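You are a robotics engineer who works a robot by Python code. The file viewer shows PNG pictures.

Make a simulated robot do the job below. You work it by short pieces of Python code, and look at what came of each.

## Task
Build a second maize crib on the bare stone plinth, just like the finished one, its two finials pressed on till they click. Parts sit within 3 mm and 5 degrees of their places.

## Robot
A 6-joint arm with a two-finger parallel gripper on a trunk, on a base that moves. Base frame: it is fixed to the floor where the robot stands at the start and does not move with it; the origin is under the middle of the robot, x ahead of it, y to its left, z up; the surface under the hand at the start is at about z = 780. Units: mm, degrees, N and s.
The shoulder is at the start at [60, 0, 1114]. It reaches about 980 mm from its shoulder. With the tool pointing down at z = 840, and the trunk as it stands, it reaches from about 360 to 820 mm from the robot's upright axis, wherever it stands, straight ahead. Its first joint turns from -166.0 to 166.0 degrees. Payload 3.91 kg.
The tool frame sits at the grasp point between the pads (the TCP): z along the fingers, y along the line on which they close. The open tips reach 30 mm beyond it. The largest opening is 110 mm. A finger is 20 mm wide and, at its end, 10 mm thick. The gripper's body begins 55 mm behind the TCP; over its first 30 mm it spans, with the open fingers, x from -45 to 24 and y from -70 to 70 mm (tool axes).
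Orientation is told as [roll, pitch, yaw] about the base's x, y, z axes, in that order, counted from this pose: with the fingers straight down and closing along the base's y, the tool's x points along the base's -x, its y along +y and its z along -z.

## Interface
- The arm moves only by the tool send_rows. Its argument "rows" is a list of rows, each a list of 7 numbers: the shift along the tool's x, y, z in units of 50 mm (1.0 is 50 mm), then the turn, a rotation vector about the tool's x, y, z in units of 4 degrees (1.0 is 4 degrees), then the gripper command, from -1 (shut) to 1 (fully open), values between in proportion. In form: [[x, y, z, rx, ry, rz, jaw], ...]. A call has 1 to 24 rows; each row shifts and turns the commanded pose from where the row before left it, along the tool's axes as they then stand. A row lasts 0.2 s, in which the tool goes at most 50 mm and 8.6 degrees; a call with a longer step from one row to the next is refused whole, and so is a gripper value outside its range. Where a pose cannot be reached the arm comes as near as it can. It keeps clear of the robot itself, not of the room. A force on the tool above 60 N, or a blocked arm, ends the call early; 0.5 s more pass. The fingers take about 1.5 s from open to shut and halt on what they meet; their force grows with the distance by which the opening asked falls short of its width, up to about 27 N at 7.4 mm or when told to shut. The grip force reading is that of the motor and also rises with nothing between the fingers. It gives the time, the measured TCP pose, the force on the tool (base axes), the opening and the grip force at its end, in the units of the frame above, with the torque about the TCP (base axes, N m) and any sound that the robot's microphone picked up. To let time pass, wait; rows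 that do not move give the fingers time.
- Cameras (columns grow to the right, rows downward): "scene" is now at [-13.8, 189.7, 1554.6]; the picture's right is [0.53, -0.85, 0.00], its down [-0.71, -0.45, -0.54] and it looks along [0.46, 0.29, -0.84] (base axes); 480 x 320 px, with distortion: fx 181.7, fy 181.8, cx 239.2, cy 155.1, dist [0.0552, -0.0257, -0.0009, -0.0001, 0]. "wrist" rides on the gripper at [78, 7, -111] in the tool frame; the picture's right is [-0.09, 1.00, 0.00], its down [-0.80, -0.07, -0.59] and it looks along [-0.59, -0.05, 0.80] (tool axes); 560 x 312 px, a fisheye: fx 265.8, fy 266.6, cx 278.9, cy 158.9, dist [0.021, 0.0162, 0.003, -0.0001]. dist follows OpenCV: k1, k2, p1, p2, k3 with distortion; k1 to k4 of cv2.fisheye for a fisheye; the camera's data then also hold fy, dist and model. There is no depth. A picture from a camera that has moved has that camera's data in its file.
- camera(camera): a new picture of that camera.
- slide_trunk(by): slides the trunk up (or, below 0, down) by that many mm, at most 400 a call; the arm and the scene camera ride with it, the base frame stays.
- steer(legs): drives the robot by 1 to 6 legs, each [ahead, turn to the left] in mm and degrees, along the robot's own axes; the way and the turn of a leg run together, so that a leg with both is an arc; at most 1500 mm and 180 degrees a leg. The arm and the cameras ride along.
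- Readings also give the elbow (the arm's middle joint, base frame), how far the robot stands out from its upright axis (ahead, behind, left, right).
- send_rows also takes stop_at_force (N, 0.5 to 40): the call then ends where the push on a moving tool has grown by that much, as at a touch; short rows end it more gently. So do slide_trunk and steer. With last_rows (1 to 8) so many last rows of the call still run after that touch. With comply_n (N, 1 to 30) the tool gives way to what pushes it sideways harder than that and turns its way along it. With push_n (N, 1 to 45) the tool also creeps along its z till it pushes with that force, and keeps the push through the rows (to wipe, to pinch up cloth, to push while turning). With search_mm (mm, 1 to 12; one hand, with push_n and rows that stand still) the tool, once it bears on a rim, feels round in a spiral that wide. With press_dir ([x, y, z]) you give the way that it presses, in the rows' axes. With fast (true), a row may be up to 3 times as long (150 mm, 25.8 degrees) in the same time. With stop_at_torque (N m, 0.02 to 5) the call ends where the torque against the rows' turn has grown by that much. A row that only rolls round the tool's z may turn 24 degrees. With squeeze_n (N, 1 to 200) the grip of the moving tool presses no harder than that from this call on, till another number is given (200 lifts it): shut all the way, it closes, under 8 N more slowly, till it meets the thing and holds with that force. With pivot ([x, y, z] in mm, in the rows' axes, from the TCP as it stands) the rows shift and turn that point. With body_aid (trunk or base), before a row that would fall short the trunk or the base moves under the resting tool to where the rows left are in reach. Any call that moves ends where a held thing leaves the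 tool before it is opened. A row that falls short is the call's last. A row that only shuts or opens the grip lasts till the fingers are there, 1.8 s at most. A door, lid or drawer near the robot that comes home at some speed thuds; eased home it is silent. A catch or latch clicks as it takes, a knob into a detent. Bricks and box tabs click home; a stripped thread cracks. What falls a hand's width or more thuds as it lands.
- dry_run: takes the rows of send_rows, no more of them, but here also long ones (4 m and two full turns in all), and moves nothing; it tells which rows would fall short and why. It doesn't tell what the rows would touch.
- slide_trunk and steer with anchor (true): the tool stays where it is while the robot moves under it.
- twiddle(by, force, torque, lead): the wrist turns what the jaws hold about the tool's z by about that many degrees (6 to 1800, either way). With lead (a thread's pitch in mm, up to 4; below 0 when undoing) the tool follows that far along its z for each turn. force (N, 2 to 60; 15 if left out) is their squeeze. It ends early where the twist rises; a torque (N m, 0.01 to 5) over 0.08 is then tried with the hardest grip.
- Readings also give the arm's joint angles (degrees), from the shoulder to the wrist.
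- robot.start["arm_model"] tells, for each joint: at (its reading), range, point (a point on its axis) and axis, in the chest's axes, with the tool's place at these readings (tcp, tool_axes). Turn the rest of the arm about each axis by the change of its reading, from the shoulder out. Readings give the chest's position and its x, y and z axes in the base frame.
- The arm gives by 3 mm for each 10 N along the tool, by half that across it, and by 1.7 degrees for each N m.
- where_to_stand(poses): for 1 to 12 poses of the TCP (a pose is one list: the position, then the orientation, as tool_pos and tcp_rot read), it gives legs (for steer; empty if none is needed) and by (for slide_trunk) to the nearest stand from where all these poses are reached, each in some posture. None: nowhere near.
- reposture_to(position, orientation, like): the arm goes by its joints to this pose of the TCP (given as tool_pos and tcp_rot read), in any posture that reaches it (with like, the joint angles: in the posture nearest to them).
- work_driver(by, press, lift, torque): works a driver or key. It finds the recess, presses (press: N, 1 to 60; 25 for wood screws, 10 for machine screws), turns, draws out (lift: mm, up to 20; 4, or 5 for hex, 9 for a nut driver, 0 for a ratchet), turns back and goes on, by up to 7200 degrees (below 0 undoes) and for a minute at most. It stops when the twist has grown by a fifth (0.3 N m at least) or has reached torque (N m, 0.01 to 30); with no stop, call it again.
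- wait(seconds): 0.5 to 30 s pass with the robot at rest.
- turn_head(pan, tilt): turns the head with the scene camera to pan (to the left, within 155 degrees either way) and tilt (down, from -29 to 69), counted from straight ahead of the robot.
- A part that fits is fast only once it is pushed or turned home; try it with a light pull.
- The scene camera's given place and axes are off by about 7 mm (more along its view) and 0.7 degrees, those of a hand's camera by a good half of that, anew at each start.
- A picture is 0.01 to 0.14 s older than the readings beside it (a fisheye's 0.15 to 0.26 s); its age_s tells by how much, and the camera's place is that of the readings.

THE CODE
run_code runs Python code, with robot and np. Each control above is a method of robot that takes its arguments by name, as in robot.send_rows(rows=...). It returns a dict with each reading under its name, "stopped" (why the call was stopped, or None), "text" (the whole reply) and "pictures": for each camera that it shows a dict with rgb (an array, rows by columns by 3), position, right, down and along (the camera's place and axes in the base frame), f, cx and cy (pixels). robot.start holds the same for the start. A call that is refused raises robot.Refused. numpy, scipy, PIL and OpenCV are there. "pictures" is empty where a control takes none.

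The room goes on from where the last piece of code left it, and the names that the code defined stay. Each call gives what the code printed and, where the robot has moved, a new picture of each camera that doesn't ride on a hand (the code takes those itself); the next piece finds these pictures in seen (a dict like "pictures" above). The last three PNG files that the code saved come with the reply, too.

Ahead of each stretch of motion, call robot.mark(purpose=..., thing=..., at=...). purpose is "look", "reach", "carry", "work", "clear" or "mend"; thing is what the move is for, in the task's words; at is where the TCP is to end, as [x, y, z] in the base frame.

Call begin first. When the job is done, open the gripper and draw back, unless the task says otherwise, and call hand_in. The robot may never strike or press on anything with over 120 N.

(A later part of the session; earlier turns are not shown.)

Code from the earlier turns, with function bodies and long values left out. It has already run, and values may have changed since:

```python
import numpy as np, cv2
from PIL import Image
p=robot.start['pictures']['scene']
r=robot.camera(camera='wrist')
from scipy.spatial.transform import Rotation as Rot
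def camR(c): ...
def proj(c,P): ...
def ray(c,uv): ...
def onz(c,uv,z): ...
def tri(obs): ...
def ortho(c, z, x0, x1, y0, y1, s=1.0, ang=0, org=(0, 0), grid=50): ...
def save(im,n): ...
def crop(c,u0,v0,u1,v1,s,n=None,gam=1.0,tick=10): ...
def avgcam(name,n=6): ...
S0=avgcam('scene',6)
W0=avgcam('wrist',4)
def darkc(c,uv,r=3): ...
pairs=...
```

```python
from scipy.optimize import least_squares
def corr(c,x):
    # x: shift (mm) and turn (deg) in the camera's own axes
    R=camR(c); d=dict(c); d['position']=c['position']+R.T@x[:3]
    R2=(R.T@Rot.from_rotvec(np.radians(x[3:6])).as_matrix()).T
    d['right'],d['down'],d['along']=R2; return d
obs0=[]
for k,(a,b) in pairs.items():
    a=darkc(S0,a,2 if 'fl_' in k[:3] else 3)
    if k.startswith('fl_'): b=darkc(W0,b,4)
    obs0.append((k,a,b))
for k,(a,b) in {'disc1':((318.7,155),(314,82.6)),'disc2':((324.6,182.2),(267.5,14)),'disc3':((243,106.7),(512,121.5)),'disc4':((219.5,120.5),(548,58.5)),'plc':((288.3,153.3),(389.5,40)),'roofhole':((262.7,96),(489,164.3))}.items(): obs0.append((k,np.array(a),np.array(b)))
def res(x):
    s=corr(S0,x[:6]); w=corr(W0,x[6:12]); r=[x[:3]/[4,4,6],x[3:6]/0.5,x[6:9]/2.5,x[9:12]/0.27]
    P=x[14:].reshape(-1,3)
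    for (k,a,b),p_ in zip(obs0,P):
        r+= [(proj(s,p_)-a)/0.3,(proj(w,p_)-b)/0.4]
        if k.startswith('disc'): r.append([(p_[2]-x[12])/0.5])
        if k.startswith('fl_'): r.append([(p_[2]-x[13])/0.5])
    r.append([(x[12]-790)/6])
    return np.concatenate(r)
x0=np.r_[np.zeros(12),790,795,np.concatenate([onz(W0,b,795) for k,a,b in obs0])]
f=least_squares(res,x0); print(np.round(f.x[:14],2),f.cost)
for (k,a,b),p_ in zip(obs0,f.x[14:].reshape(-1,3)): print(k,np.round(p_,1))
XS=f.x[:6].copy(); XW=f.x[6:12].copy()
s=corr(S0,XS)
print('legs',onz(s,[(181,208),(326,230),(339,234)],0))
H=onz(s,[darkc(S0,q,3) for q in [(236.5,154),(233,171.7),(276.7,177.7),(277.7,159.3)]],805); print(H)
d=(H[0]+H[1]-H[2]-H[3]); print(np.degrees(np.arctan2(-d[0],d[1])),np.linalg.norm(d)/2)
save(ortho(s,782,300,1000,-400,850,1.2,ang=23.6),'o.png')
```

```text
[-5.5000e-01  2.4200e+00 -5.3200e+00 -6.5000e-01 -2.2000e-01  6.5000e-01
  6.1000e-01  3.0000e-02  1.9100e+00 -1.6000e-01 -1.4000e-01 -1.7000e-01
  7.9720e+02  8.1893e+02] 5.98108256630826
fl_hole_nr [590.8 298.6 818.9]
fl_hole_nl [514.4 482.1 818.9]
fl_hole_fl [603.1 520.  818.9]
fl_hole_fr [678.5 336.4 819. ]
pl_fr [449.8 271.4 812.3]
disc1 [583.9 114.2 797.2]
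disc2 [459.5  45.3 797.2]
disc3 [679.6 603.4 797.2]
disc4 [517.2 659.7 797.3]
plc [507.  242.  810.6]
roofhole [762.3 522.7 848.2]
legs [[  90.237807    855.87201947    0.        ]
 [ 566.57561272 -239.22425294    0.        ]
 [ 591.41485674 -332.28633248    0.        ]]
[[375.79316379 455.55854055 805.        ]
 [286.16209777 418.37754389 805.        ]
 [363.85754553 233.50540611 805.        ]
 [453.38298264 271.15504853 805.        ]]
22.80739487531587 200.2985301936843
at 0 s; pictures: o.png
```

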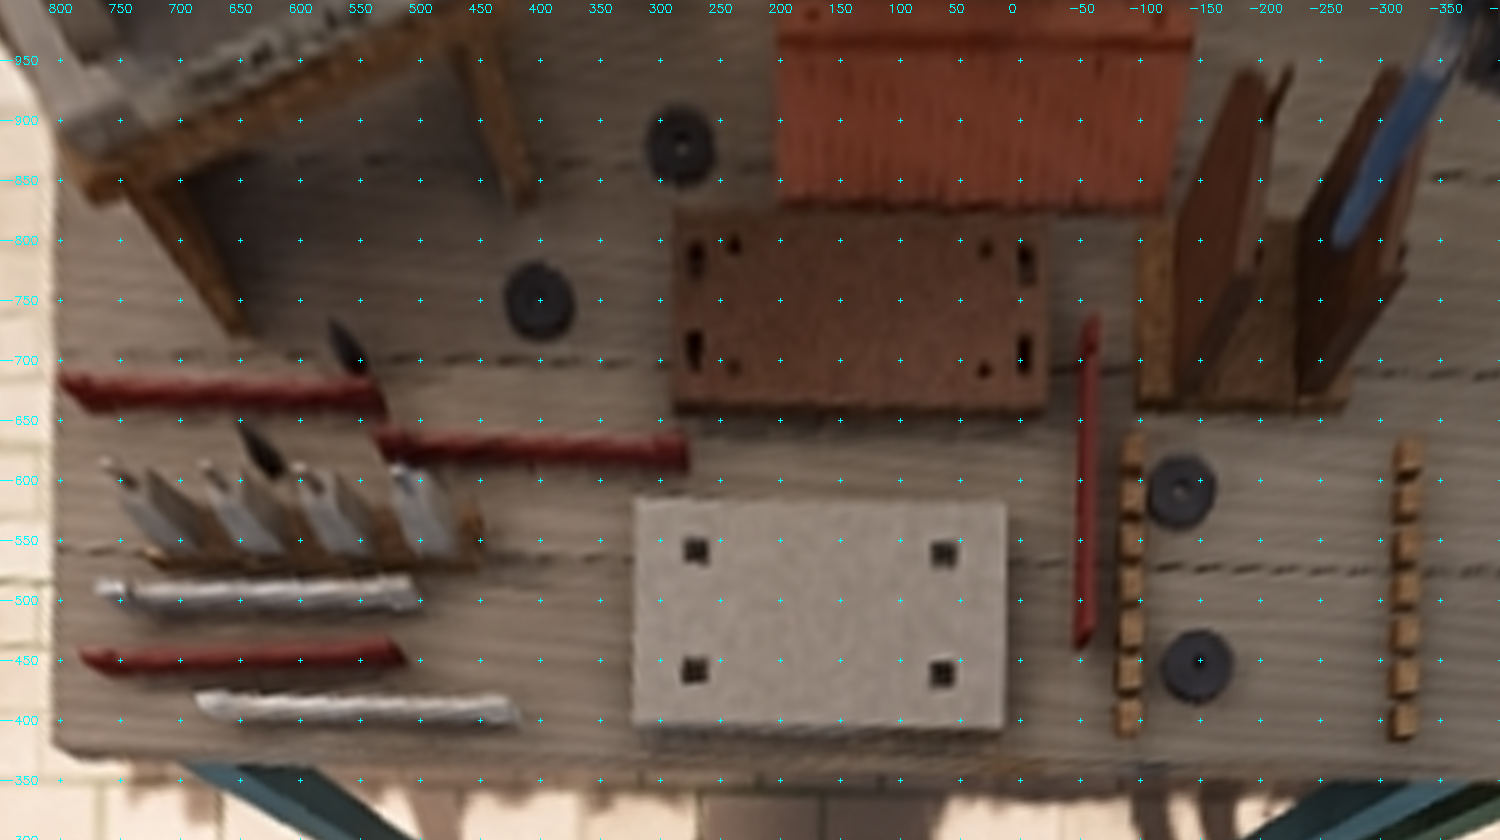

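```python
ANG=22.8
RB=Rot.from_euler('z',ANG,degrees=True).as_matrix()
def B(p): return RB@np.asarray(p,float)          # bench -> base
def toB(p): return np.asarray(p,float)@RB        # base -> bench
R0=np.diag([-1.,1,-1])
def Rtool(rpy): return Rot.from_euler('xyz',rpy,degrees=True).as_matrix()@R0
def rpy_of(R): return Rot.from_matrix(R@R0.T).as_euler('xyz',degrees=True)
LAST=r
VIEWS={}
def wshot(name,n=3):
    global LAST
    rs=[robot.camera(camera='wrist') for _ in range(n+1)][1:]
    c=dict(rs[-1]['pictures']['wrist']); c['rgb']=np.mean([q['pictures']['wrist']['rgb'].astype(float) for q in rs],0).round().astype(np.uint8)
    VIEWS[name]=c; return c
VIEWS['W0']=W0
print(robot.camera(camera='wrist').keys())
goal=B([50,230,0]); print(goal)
robot.mark(purpose='reach',thing='pillars and the bare stone plinth',at=list(B([545,288,1127])))
d=goal[:2]-np.array([3.3,0]); h=np.degrees(np.arctan2(d[1],d[0]))
r=robot.steer(legs=[[0,float(h)],[float(np.linalg.norm(d)),0],[0,float(ANG-h)]])
print(r['text']); LAST=r
c=wshot('W1'); crop(c,0,0,560,312,3,'w.png',0.8,tick=20)
```

```text
dict_keys(['stopped', 'text', 'taken', 'pictures'])
[-43.0354273  231.40430419   0.        ]
time_s: 10.2
tool_pos: [345.2, 522.6, 1126.7]
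tcp_rot: [0.0, -0.1, 27.9]
force: [-0.5, 0.7, -0.7]
moment: [-0.02, 0.01, 0.04]
gripper_width: 109.8
grip_force: 0.0
joint angles: [-7.7, 10.2, 0.0, 112.6, 0.0, 57.2, 7.6]
elbow: [75.3, 329.2, 1500.7]
trunk travel left (down, up): [-539.0, 71.0]
robot x, y, heading: [-68.0, 240.7, 28.0]
stands out: [544.0, 260.0, 275.0, 263.0]
chest position: [-64.6, 238.8, 1114.6]
chest axes: [[0.8837, 0.468, 0.0], [-0.468, 0.8837, 0.0002], [0.0001, -0.0002, 1.0]]
head pan, tilt: [32.3, 57.4]
at 10 s; pictures: scene, w.png
```

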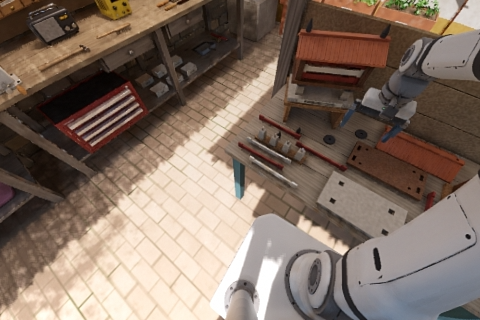

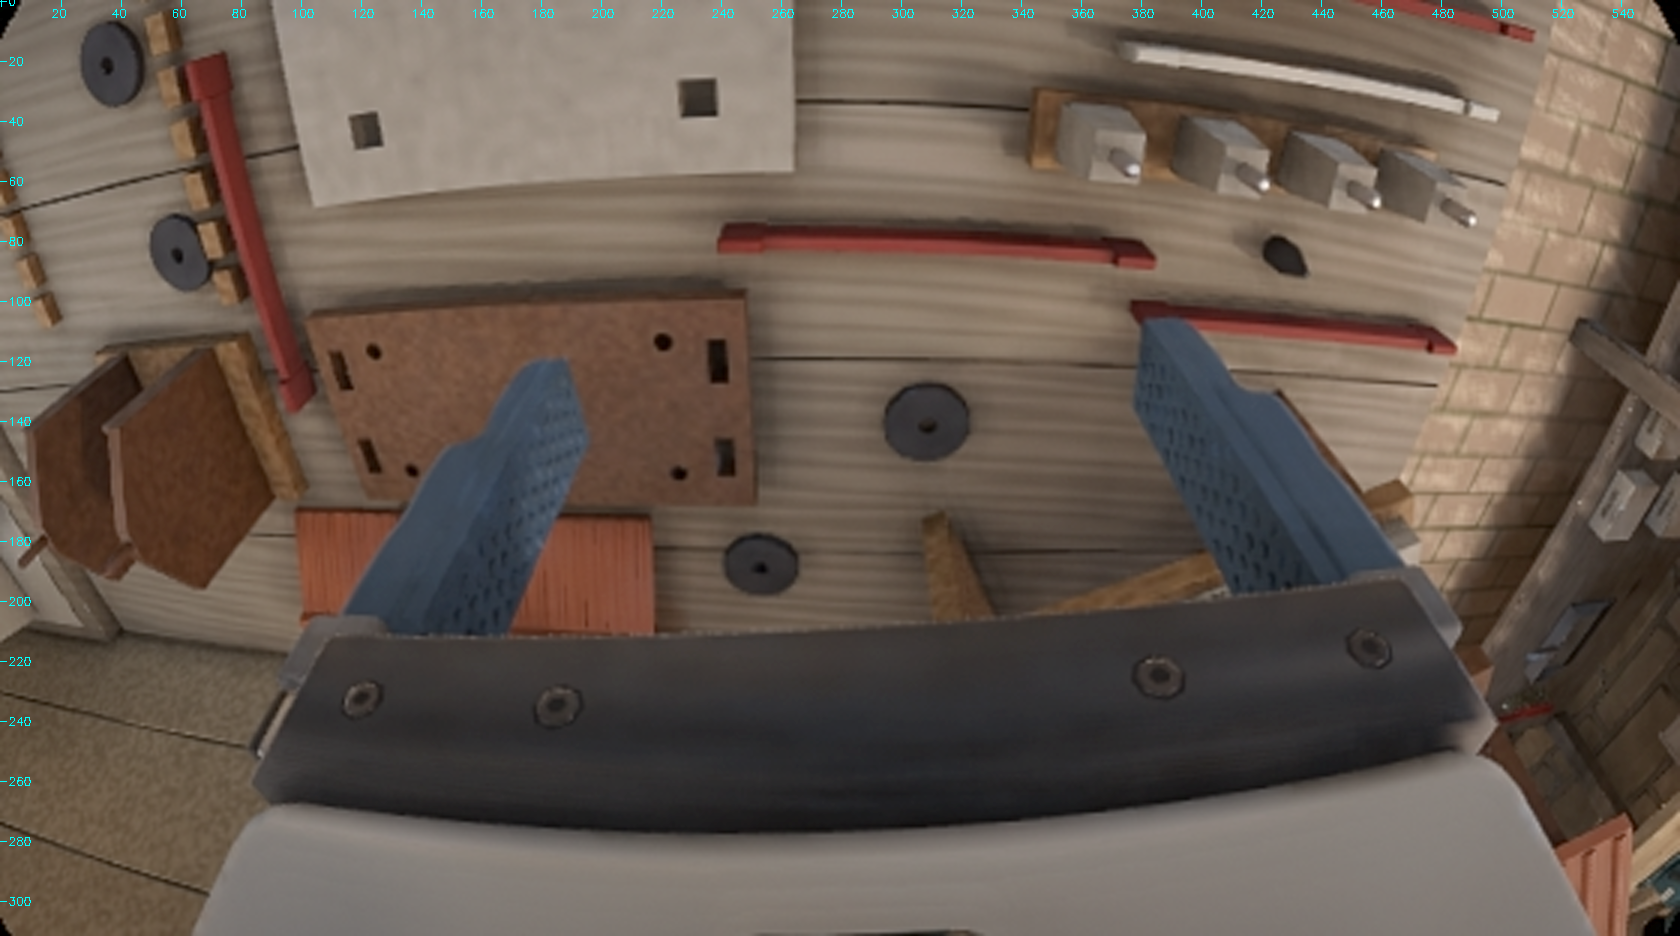

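```python
S1=avgcam('scene',6); W1=VIEWS['W1']
crop(S1,270,5,400,145,8,'c1.png',0.7)
crop(W1,330,0,530,125,8,'c2.png',0.8)
crop(W1,0,0,140,210,6,'c3.png',0.7)
```

```text
at 10 s; pictures: c1.png, c2.png, c3.png
```

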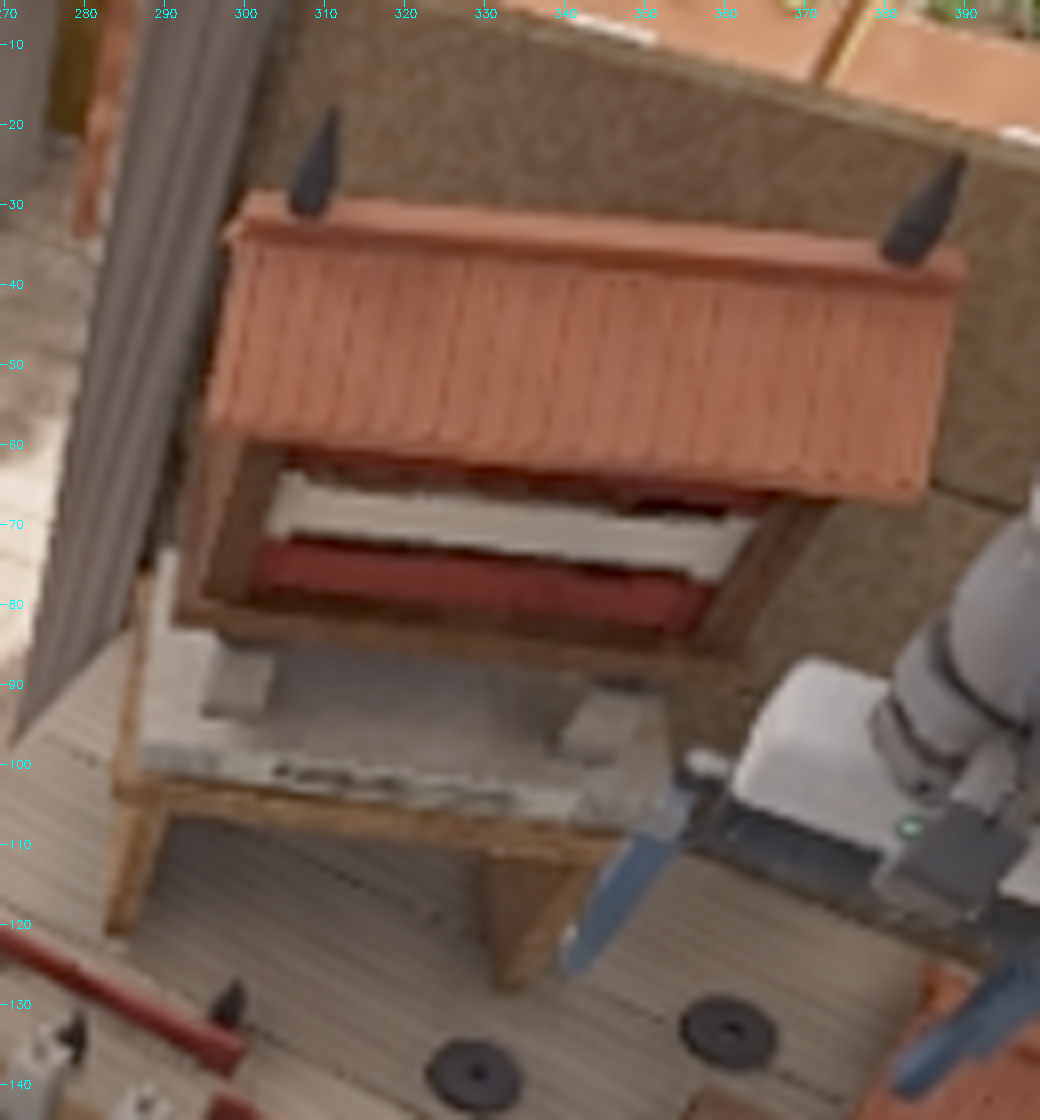

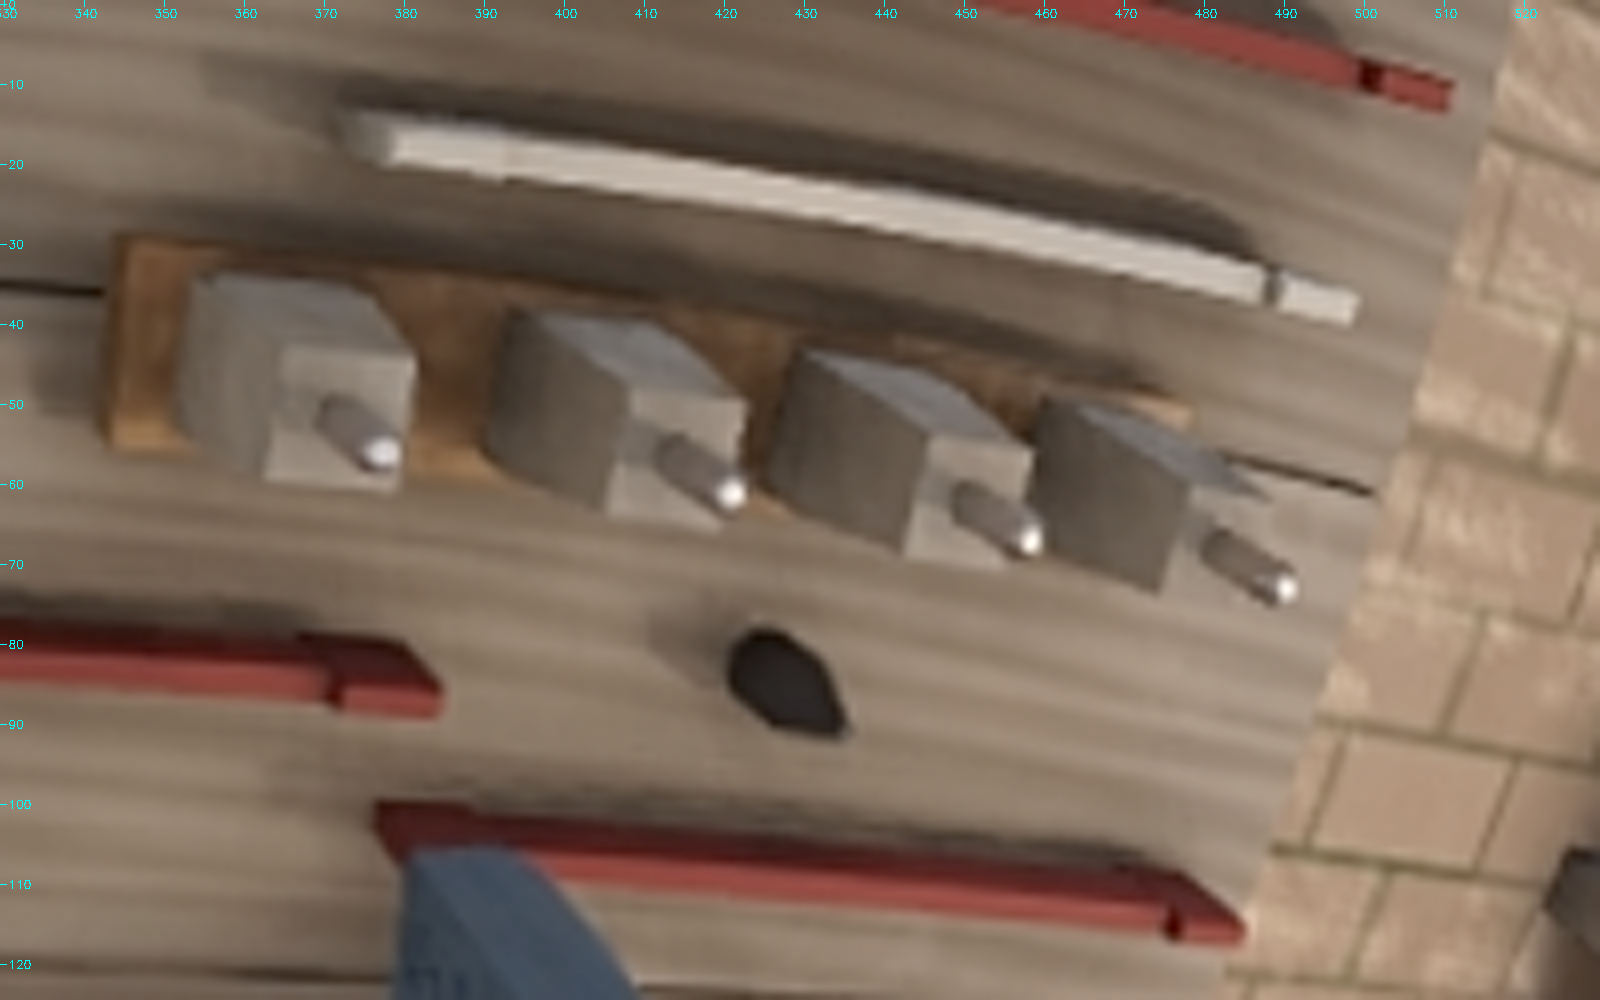

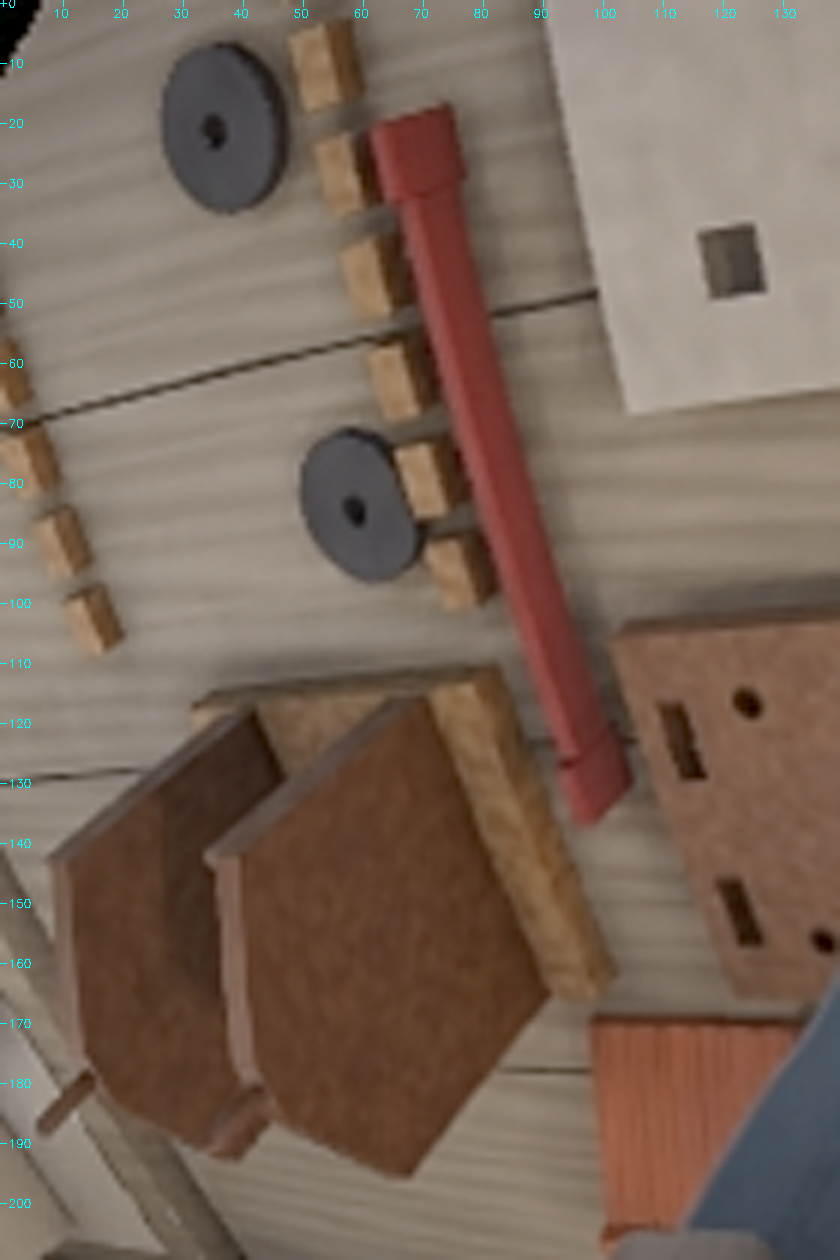

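```python
crop(W1,85,0,275,180,7,'c1.png',0.8)
a=crop(W0,140,105,215,215,8,None,0.8); b=crop(W0,365,95,440,205,8,None,0.8)
save(np.hstack([a,b]),'c2.png')
def cam_in_tool(c,pos,rpy):
    R=Rtool(rpy); return R.T@(c['position']-np.array(pos)), camR(c)@R
print(cam_in_tool(W0,robot.start['tool_pos'],robot.start['tcp_rot']))
print(cam_in_tool(W1,LAST['tool_pos'],LAST['tcp_rot']))
print(LAST['tool_pos'],LAST['tcp_rot'],W1['position'],W1['right'])
```

```text
(array([  79. ,    9.8, -112.5]), array([[-8.760e-02,  9.961e-01, -4.000e-04],
       [-8.008e-01, -7.070e-02, -5.948e-01],
       [-5.925e-01, -5.180e-02,  8.039e-01]]))
(array([  78.73403207,    8.63888733, -113.63758982]), array([[-0.08834501,  0.99603517, -0.00104581],
       [-0.80139235, -0.07174971, -0.59370221],
       [-0.591543  , -0.05166225,  0.80463366]]))
[345.2, 522.6, 1126.7] [0.0, -0.1, 27.9] [ 271.4  493.3 1240.2] [-0.388   0.9216  0.0012]
at 10 s; pictures: c1.png, c2.png
```

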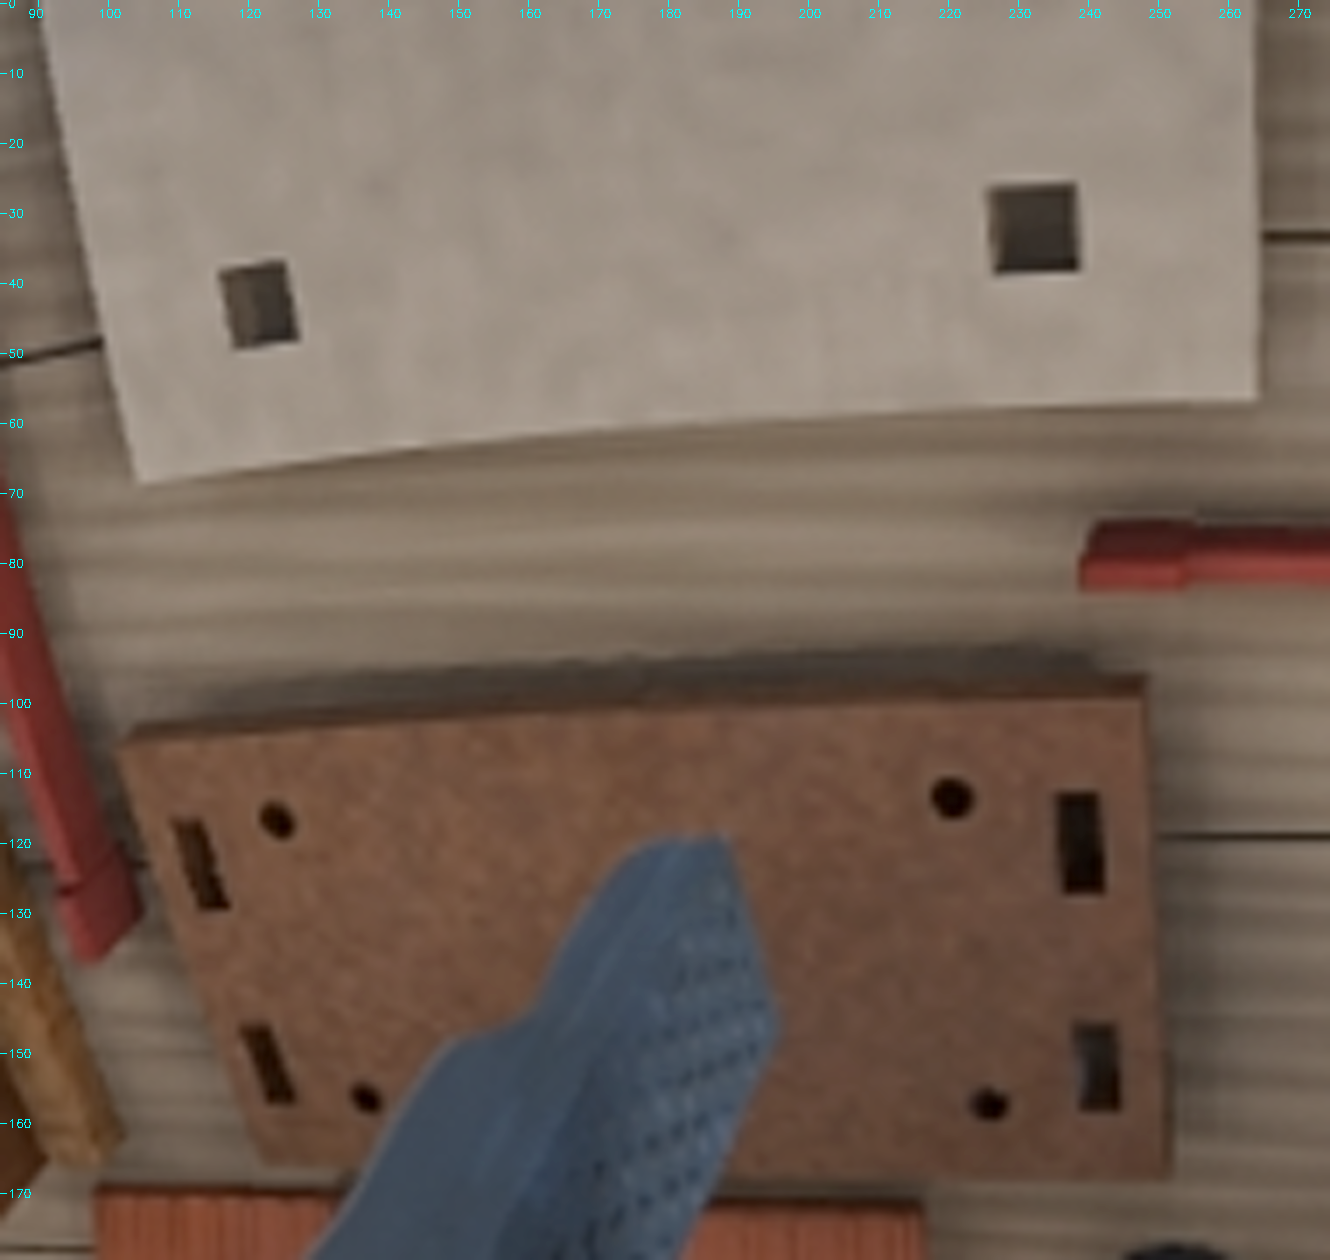

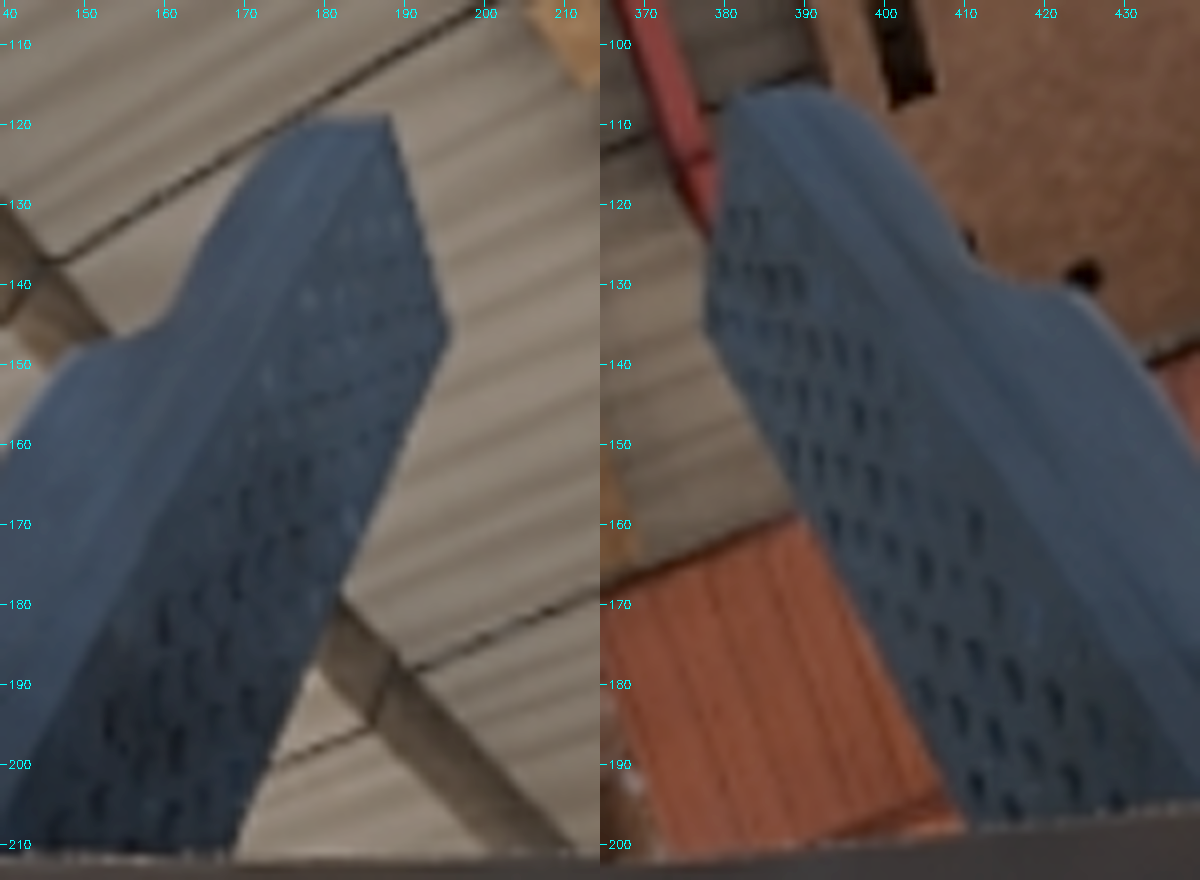

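```python
OBS={}  # point -> {view: uv}
def add(k,v,uv): OBS.setdefault(k,{})[v]=np.array(uv,float)
for k,a,b in [('fh_nr',(415.7,87.7),(124,116.7)),('fh_nl',(501,53),(220.4,113.5)),('fh_fl',(503,95.2),(225.7,157.4)),('fh_fr',(425,129),(136.8,156.3))]:
    add(k,'W0',darkc(W0,a,4) if k!='fh_fr' else a); add(k,'W1',darkc(W1,b,4))
for k,a,b in [('pl_fr',(389.5,40),(104,68.5)),('ph_fr1',(404.7,14.1),(117.8,49.6)),('ph_fr2',(415.1,10.3),(127.4,48.2)),
              ('fl_nl',(518,33.2),(248.3,98.9)),('fl_nr',(387.6,84.8),(101.3,106)),('fl_fl',(519.6,97.8),(251.6,168)),
              ('d1',(314,82.6),(58.7,84.3)),('d2',(267.5,14),(35,21.2)),('d3',(512,121.5),(253,188)),('d4',(548,58.5),(308.6,141)),
              ('roofc',(484,117.5),(215.8,171.8))]:
    add(k,'W0',a); add(k,'W1',b)
CT=np.array([78.6,8.5,-112.4]); RT=cam_in_tool(W0,robot.start['tool_pos'],robot.start['tcp_rot'])[1]
TC=dict(W0); TC['position']=CT; TC['right'],TC['down'],TC['along']=RT
fing=[((10,-55,30),(188.2,118.8)),((-10,-55,30),(195.6,146)),((10,55,30),(380.8,106.2)),((-10,55,30),(377.3,135.8))]
for P,uv in fing: print(P,proj(TC,np.array(P,float)),uv)
def res(x):
    r=[x[:3]/2.5,x[3:6]/0.27]; P=x[6:].reshape(-1,3)
    cs={v:corr(VIEWS[v],x[:6]) for v in VIEWS}
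    for (k,o),p_ in zip(OBS.items(),P):
        for v,uv in o.items(): r.append((proj(cs[v],p_)-uv)/0.4)
    t=corr(TC,x[:6])
    for P_,uv in fing: r.append((proj(t,np.array(P_,float))-uv)/1.5)
    return np.concatenate(r)
x0=np.r_[np.zeros(6),np.concatenate([tri([(VIEWS[v],uv) for v,uv in o.items()])[0] for o in OBS.values()])]
f=least_squares(res,x0); print(np.round(f.x[:6],2),f.cost)
XW=f.x[:6].copy()
for (k,o),p_,p0 in zip(OBS.items(),f.x[6:].reshape(-1,3),x0[6:].reshape(-1,3)): print(k,np.round(toB(p_),1),np.round(toB(p0),1),[np.round(proj(corr(VIEWS[v],XW),p_)-uv,1) for v,uv in o.items()])
t=corr(TC,XW); print(t['position'])
for P,uv in fing: print(P,proj(t,np.array(P,float))-uv)
```

```text
(10, -55, 30) [187.03814098 118.25748408] (188.2, 118.8)
(-10, -55, 30) [194.95768312 144.86568951] (195.6, 146)
(10, 55, 30) [365.64452386 103.88434948] (380.8, 106.2)
(-10, 55, 30) [363.14819921 132.25233436] (377.3, 135.8)
[-5.57 -1.94  9.62  0.1   0.3  -0.58] 18.27990122654665
fh_nr [656.9  43.4 811.7] [653.4  47.1 822.3] [array([-0. , -0.1]), array([-0. ,  0.1])]
fh_nl [656.1 242.5 812.1] [655.5 245.8 821.7] [array([0., 0.]), array([ 0., -0.])]
fh_fl [751.7 242.9 812.8] [751.2 245.1 822.4] [array([0. , 0.1]), array([ 0. , -0.1])]
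fh_fr [751.4  44.5 812.8] [747.6  47.  823.6] [array([0. , 0.1]), array([ 0. , -0.1])]
pl_fr [557.3  22.2 805.3] [553.9  27.5 815.7] [array([-0. , -0.1]), array([0. , 0.1])]
ph_fr1 [525.7  61.8 804.9] [523.1  67.4 815. ] [array([0., 0.]), array([-0., -0.])]
ph_fr2 [525.9  82.  804.4] [523.4  87.5 814.5] [array([0., 0.]), array([-0., -0.])]
fl_nl [629.7 293.2 809.8] [629.9 297.  819.3] [array([-0.1, -0.2]), array([-0. ,  0.2])]
fl_nr [630.9  -6.1 809.5] [626.8  -1.8 820.3] [array([0. , 0.1]), array([ 0. , -0.1])]
fl_fl [777.1 292.7 812.8] [777.5 294.7 822. ] [array([0.1, 0.2]), array([ 0. , -0.2])]
d1 [ 580.7 -124.5  789.2] [ 575.4 -118.7  800.1] [array([-0. , -0.1]), array([0. , 0.2])]
d2 [ 439.4 -141.3  789.1] [ 434.6 -133.8  798.7] [array([-0.1, -0.3]), array([0.1, 0.4])]
d3 [852.1 290.2 792.1] [852.6 291.4 801.6] [array([-0.1, -0.2]), array([-0. ,  0.2])]
d4 [725.3 405.5 791.7] [727.4 408.7 800.5] [array([0. , 0.1]), array([ 0. , -0.1])]
roofc [811.5 208.8 784.6] [810.6 210.3 794.5] [array([0.1, 0.2]), array([ 0. , -0.2])]
[  74.94684036    2.58864771 -103.50914977]
(10, -55, 30) [ 1.1841261  -0.43719548]
(-10, -55, 30) [1.75359317 0.74047026]
(10, 55, 30) [-1.56710597 -0.36758883]
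(-10, 55, 30) [-1.90182858 -0.25338589]
at 10 s; pictures: none, as the robot has not moved
```

```python
PT={k:p_ for k,p_ in zip(OBS,f.x[6:].reshape(-1,3))}
crop(S1,235,105,480,260,6,'c1.png',0.8)
so0={'fh_nr':obs0[0][1],'fh_nl':obs0[1][1],'fh_fl':obs0[2][1],'fh_fr':obs0[3][1],'d1':(318.7,155),'d2':(324.6,182.2),'d3':(243,106.7),'d4':(219.5,120.5),'pl_fr':(288.3,153.3)}
def res(x): return np.concatenate([x[:3]/[4,4,9],x[3:]/.5]+[(proj(corr(S0,x),PT[k])-uv)/.3 for k,uv in so0.items()])
g=least_squares(res,np.zeros(6)); XS=g.x; print(XS.round(2),g.cost)
s0=corr(S0,XS); s1=corr(S1,XS); w1=corr(W1,XW)
print(proj(s1,PT['d3']),proj(s1,PT['d4']))
for a,b in [((192.4,138.3),(377.2,56)),((177.5,136.2),(421,61)),((163.7,134.2),(458.2,67)),((149,132.2),(490.3,73)),((171.2,130),(434.8,91))]:
    P,e=tri([(s0,a),(w1,b)]); print(toB(P).round(1),e)
for n,a,b in [('finL',(133.5,17.5),(311.2,17.5)),('finR',(204,8),(389.5,23.5)),('eaveL',(138.5,58.5),(295,58.5)),('eaveR',(218.5,47),(384.5,67)),('floorL',(153.5,79),(292,80)),('floorR',(217.5,69),(363,87.5)),('plL',(162,97.5),(287,98)),('footL',(175,119.7),(284,121))]:
    P,e=tri([(s0,a),(s1,b)]); print(n,toB(P).round(1),e)
```

```text
[ 1.05  4.56 -4.51 -1.01 -0.19  0.46] 5.140654876489203
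[361.04112243 133.61187246] [329.31511133 138.84106764]
[531.1 484.6 866.1] [array([-0.1 , -0.07]), array([-0.32, -0.14])]
[529.9 555.6 869.1] [array([-0.02, -0.06]), array([-0.08, -0.15])]
[528.6 622.  873.4] [array([-0.2 , -0.21]), array([-0.63, -0.5 ])]
[528.3 693.2 874.1] [array([-0.11, -0.17]), array([-0.33, -0.41])]
[588.9 620.7 831. ] [array([ 0.05, -0.03]), array([ 0.11, -0.09])]
finL [ 773.9  691.6 1238.6] [array([-0.22, -0.38]), array([-0.04,  0.39])]
finR [ 884.5  453.5 1240.5] [array([-0.12, -0.07]), array([0.09, 0.08])]
eaveL [ 675.9  675.6 1143. ] [array([-0.09,  0.02]), array([ 0.08, -0.01])]
eaveR [ 803.5  388.8 1145.9] [array([-0.15, -0.41]), array([-0.1 ,  0.44])]
floorL [ 701.9  672.9 1035.8] [array([-0.09,  0.09]), array([ 0.12, -0.08])]
floorR [ 819.4  409.  1038.9] [array([-0.17, -0.49]), array([-0.12,  0.53])]
plL [699.7 672.1 936.9] [array([-0.14, -0.15]), array([0.04, 0.17])]
footL [692.5 650.8 792.5] [array([-0.16, -0.28]), array([0.01, 0.3 ])]
at 10 s; pictures: c1.png
```

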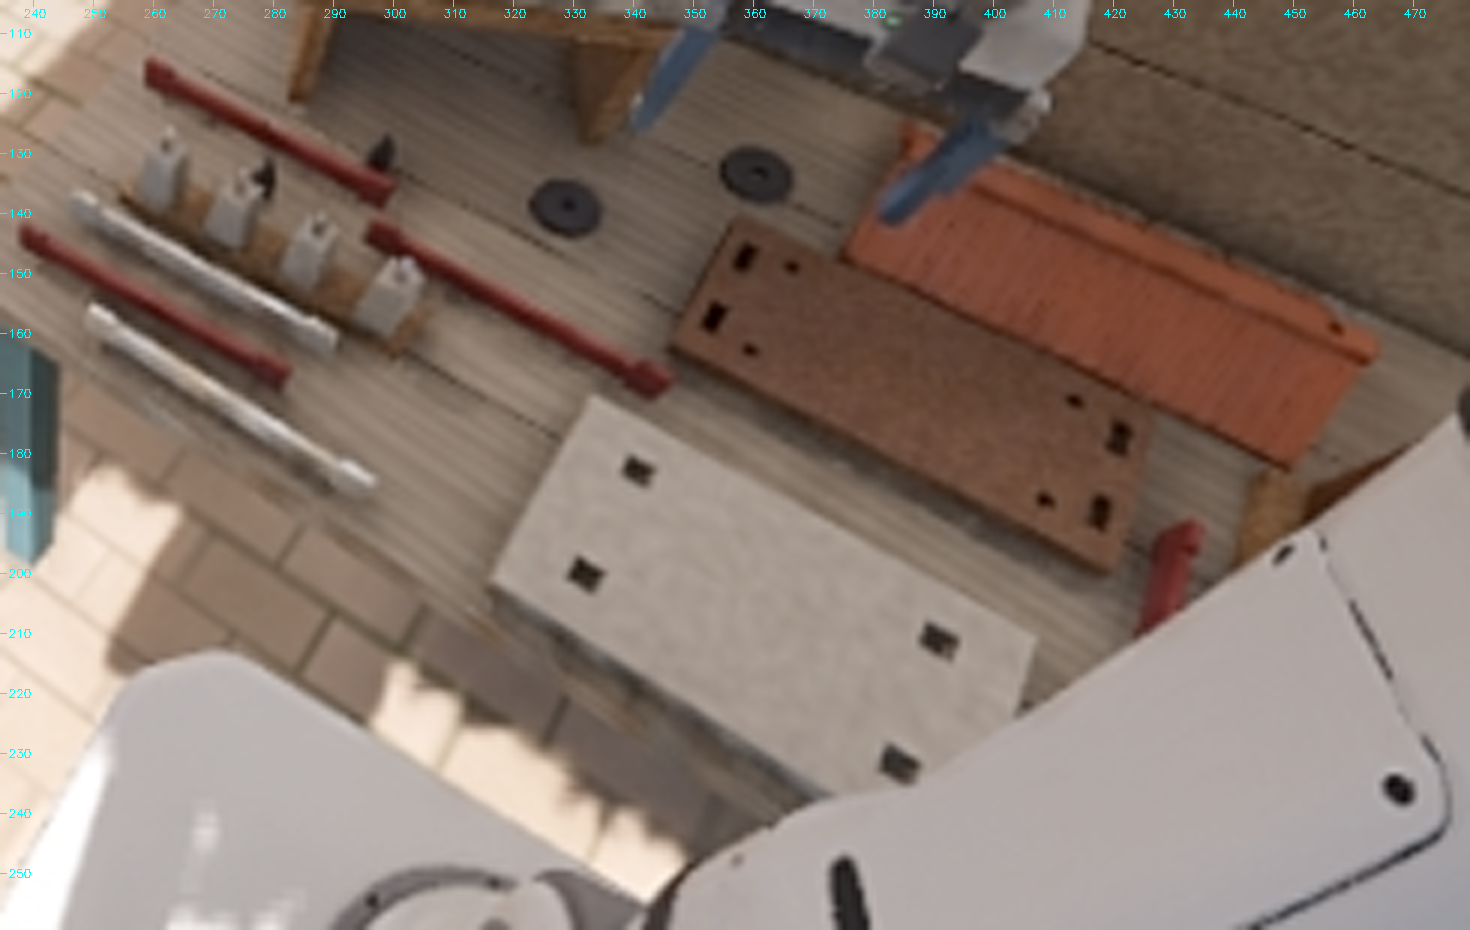

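```python
from scipy.spatial.transform import Slerp
from scipy.interpolate import PchipInterpolator
RBr=Rot.from_matrix(RB)
def Rb(yaw=0,tx=0,ty=0):
    # tool orientation: fingers down, yaw counted in the bench frame, then leaned about the tool's own x / y
    return RB@Rot.from_euler('z',yaw,degrees=True).as_matrix()@R0@Rot.from_euler('x',tx,degrees=True).as_matrix()@Rot.from_euler('y',ty,degrees=True).as_matrix()
def jaw(mm): return float(np.clip(mm/55.-1,-1,1))
JAW=110.
LOG=[]
def cur(): return np.array(LAST['tool_pos'],float),Rtool(LAST['tcp_rot'])
def plan(wps,p0,Rs,j0,vmax=42.,wmax=7.5,rnd=40.,nmin=2):
    # wps: (pos base, R, opening); corners rounded, eased at both ends
    P=[np.array(p0,float)]+[np.array(w[0],float) for w in wps]
    Rr=[Rs]; J=[j0]
    for w in wps:
        Rr.append(w[1] if len(w)>1 and w[1] is not None else Rr[-1]); J.append(w[2] if len(w)>2 and w[2] is not None else J[-1])
    rr=Rot.from_matrix(np.array(Rr))
    L=[max(np.linalg.norm(P[i+1]-P[i]),np.degrees((rr[i].inv()*rr[i+1]).magnitude())*vmax/wmax,1e-3) for i in range(len(P)-1)]
    S=np.r_[0,np.cumsum(L)]; sl=Slerp(S,rr); P=np.array(P)
    def lin(s): return np.array([np.interp(s,S,P[:,k]) for k in range(3)])
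    def pos(s):
        for i in range(1,len(S)-1):
            q=min(rnd,L[i-1]*.45,L[i]*.45)
            if abs(s-S[i])<q:
                t=(s-S[i]+q)/(2*q); return (1-t)**2*lin(S[i]-q)+2*t*(1-t)*P[i]+t*t*lin(S[i]+q)
        return lin(s)
    n=nmin
    while True:
        k=np.arange(n)+.5; w=np.minimum(1,np.minimum(k,n-k)/2.2+.1); st=w/w.sum()*S[-1]
        if st.max()<=vmax: break
        n+=1
    ss=np.minimum(np.cumsum(st),S[-1]); rows=[]; p,R=P[0],Rs
    for s in ss:
        q=pos(s); Q=sl([s]).as_matrix()[0]
        rows.append([*(R.T@(q-p)/50),*(np.degrees(Rot.from_matrix(R.T@Q).as_rotvec())/4),jaw(np.interp(s,S,J))]); p,R=q,Q
    return [[float(a) for a in r_] for r_ in rows],J[-1]
def brief(r):
    p=toB(r['tool_pos']); R=RB.T@Rtool(r['tcp_rot'])
    print('t',r['time_s'],'tcp(b)',p.round(1),'rpy(b)',rpy_of(R).round(2),'F(b)',toB(r['force']).round(1),'M(b)',toB(r['moment']).round(2),'w',r['gripper_width'],'gf',r['grip_force'],'stop',r['stopped'])
    known=('time_s','tool_pos','tcp_rot','force:','moment','gripper_width','grip_force','joint angles','elbow','trunk travel','robot x','stands out','chest','head pan')
    for l in r['text'].split('\n'):
        if not l.startswith(known): print('   >',l)
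def send(rows,**kw):
    global LAST
    for i in range(0,len(rows),24):
        r=robot.send_rows(rows=rows[i:i+24],**kw); LAST=r
        if r['stopped']: break
    brief(r); return r
def go(wps,vmax=42.,rnd=40.,dry=False,start=None,nmin=2,tail=0,**kw):
    # waypoints in the bench frame
    global JAW
    p0,Rs=start if start is not None else cur()
    rows,j=plan([(B(w[0]),)+tuple(w[1:]) for w in wps],p0,Rs,JAW,vmax=vmax,rnd=rnd,nmin=nmin,wmax=min(8.2,7.5*max(vmax,30)/40))
    rows+= [[0,0,0,0,0,0,rows[-1][6]]]*tail
    if dry:
        if len(rows)>24: print('rows',len(rows)); rows,_=plan([(B(w[0]),)+tuple(w[1:]) for w in wps],p0,Rs,JAW,vmax=vmax*2,rnd=rnd,wmax=15)
        print(robot.dry_run(rows=rows)['text']); return
    JAW=j; return send(rows,**kw)
def campose(c):
    # tool pose as the picture's data tell it (bench frame), by the corrected mount
    R=camR(c).T@RT; return toB(c['position']-R@CT),rpy_of(RB.T@R)
def look(name,gam=0.8,n=3,show=True):
    c=wshot(name,n); LOG.append((name,np.array(LAST['tool_pos']),np.array(LAST['tcp_rot']),LAST['gripper_width']))
    p,a=campose(c); print(name,'cam-derived tcp',p.round(2),a.round(2))
    if show: crop(c,0,0,560,225,3,name+'.png',gam,tick=20)
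    return c
print(campose(W1),toB(LAST['tool_pos']))
robot.mark(purpose='reach',thing='first pillar',at=list(B([530,485,860])))
go([([528,480,1000],Rb(0),60),([528,485,945],Rb(0),50)],tail=1)
c=look('P1a')
```

```text
(array([ 520.45578915,  348.13002049, 1127.83740457]), array([ 0.04285219, -0.03182505,  5.05663593])) [ 520.74280541  347.99530258 1126.7       ]
t 12.6 tcp(b) [527.6 486.  948.1] rpy(b) [0.  0.  0.2] F(b) [ 0.1 -0.  -0.5] M(b) [-0.02 -0.    0.03] w 50.1 gf 0.0 stop None
   > joints allow a turn about the tool's z of: [140.0, -200.0]
P1a cam-derived tcp [527.52 485.65 947.65] [-0.07  0.05  0.06]
at 13 s; pictures: scene, P1a.png
```

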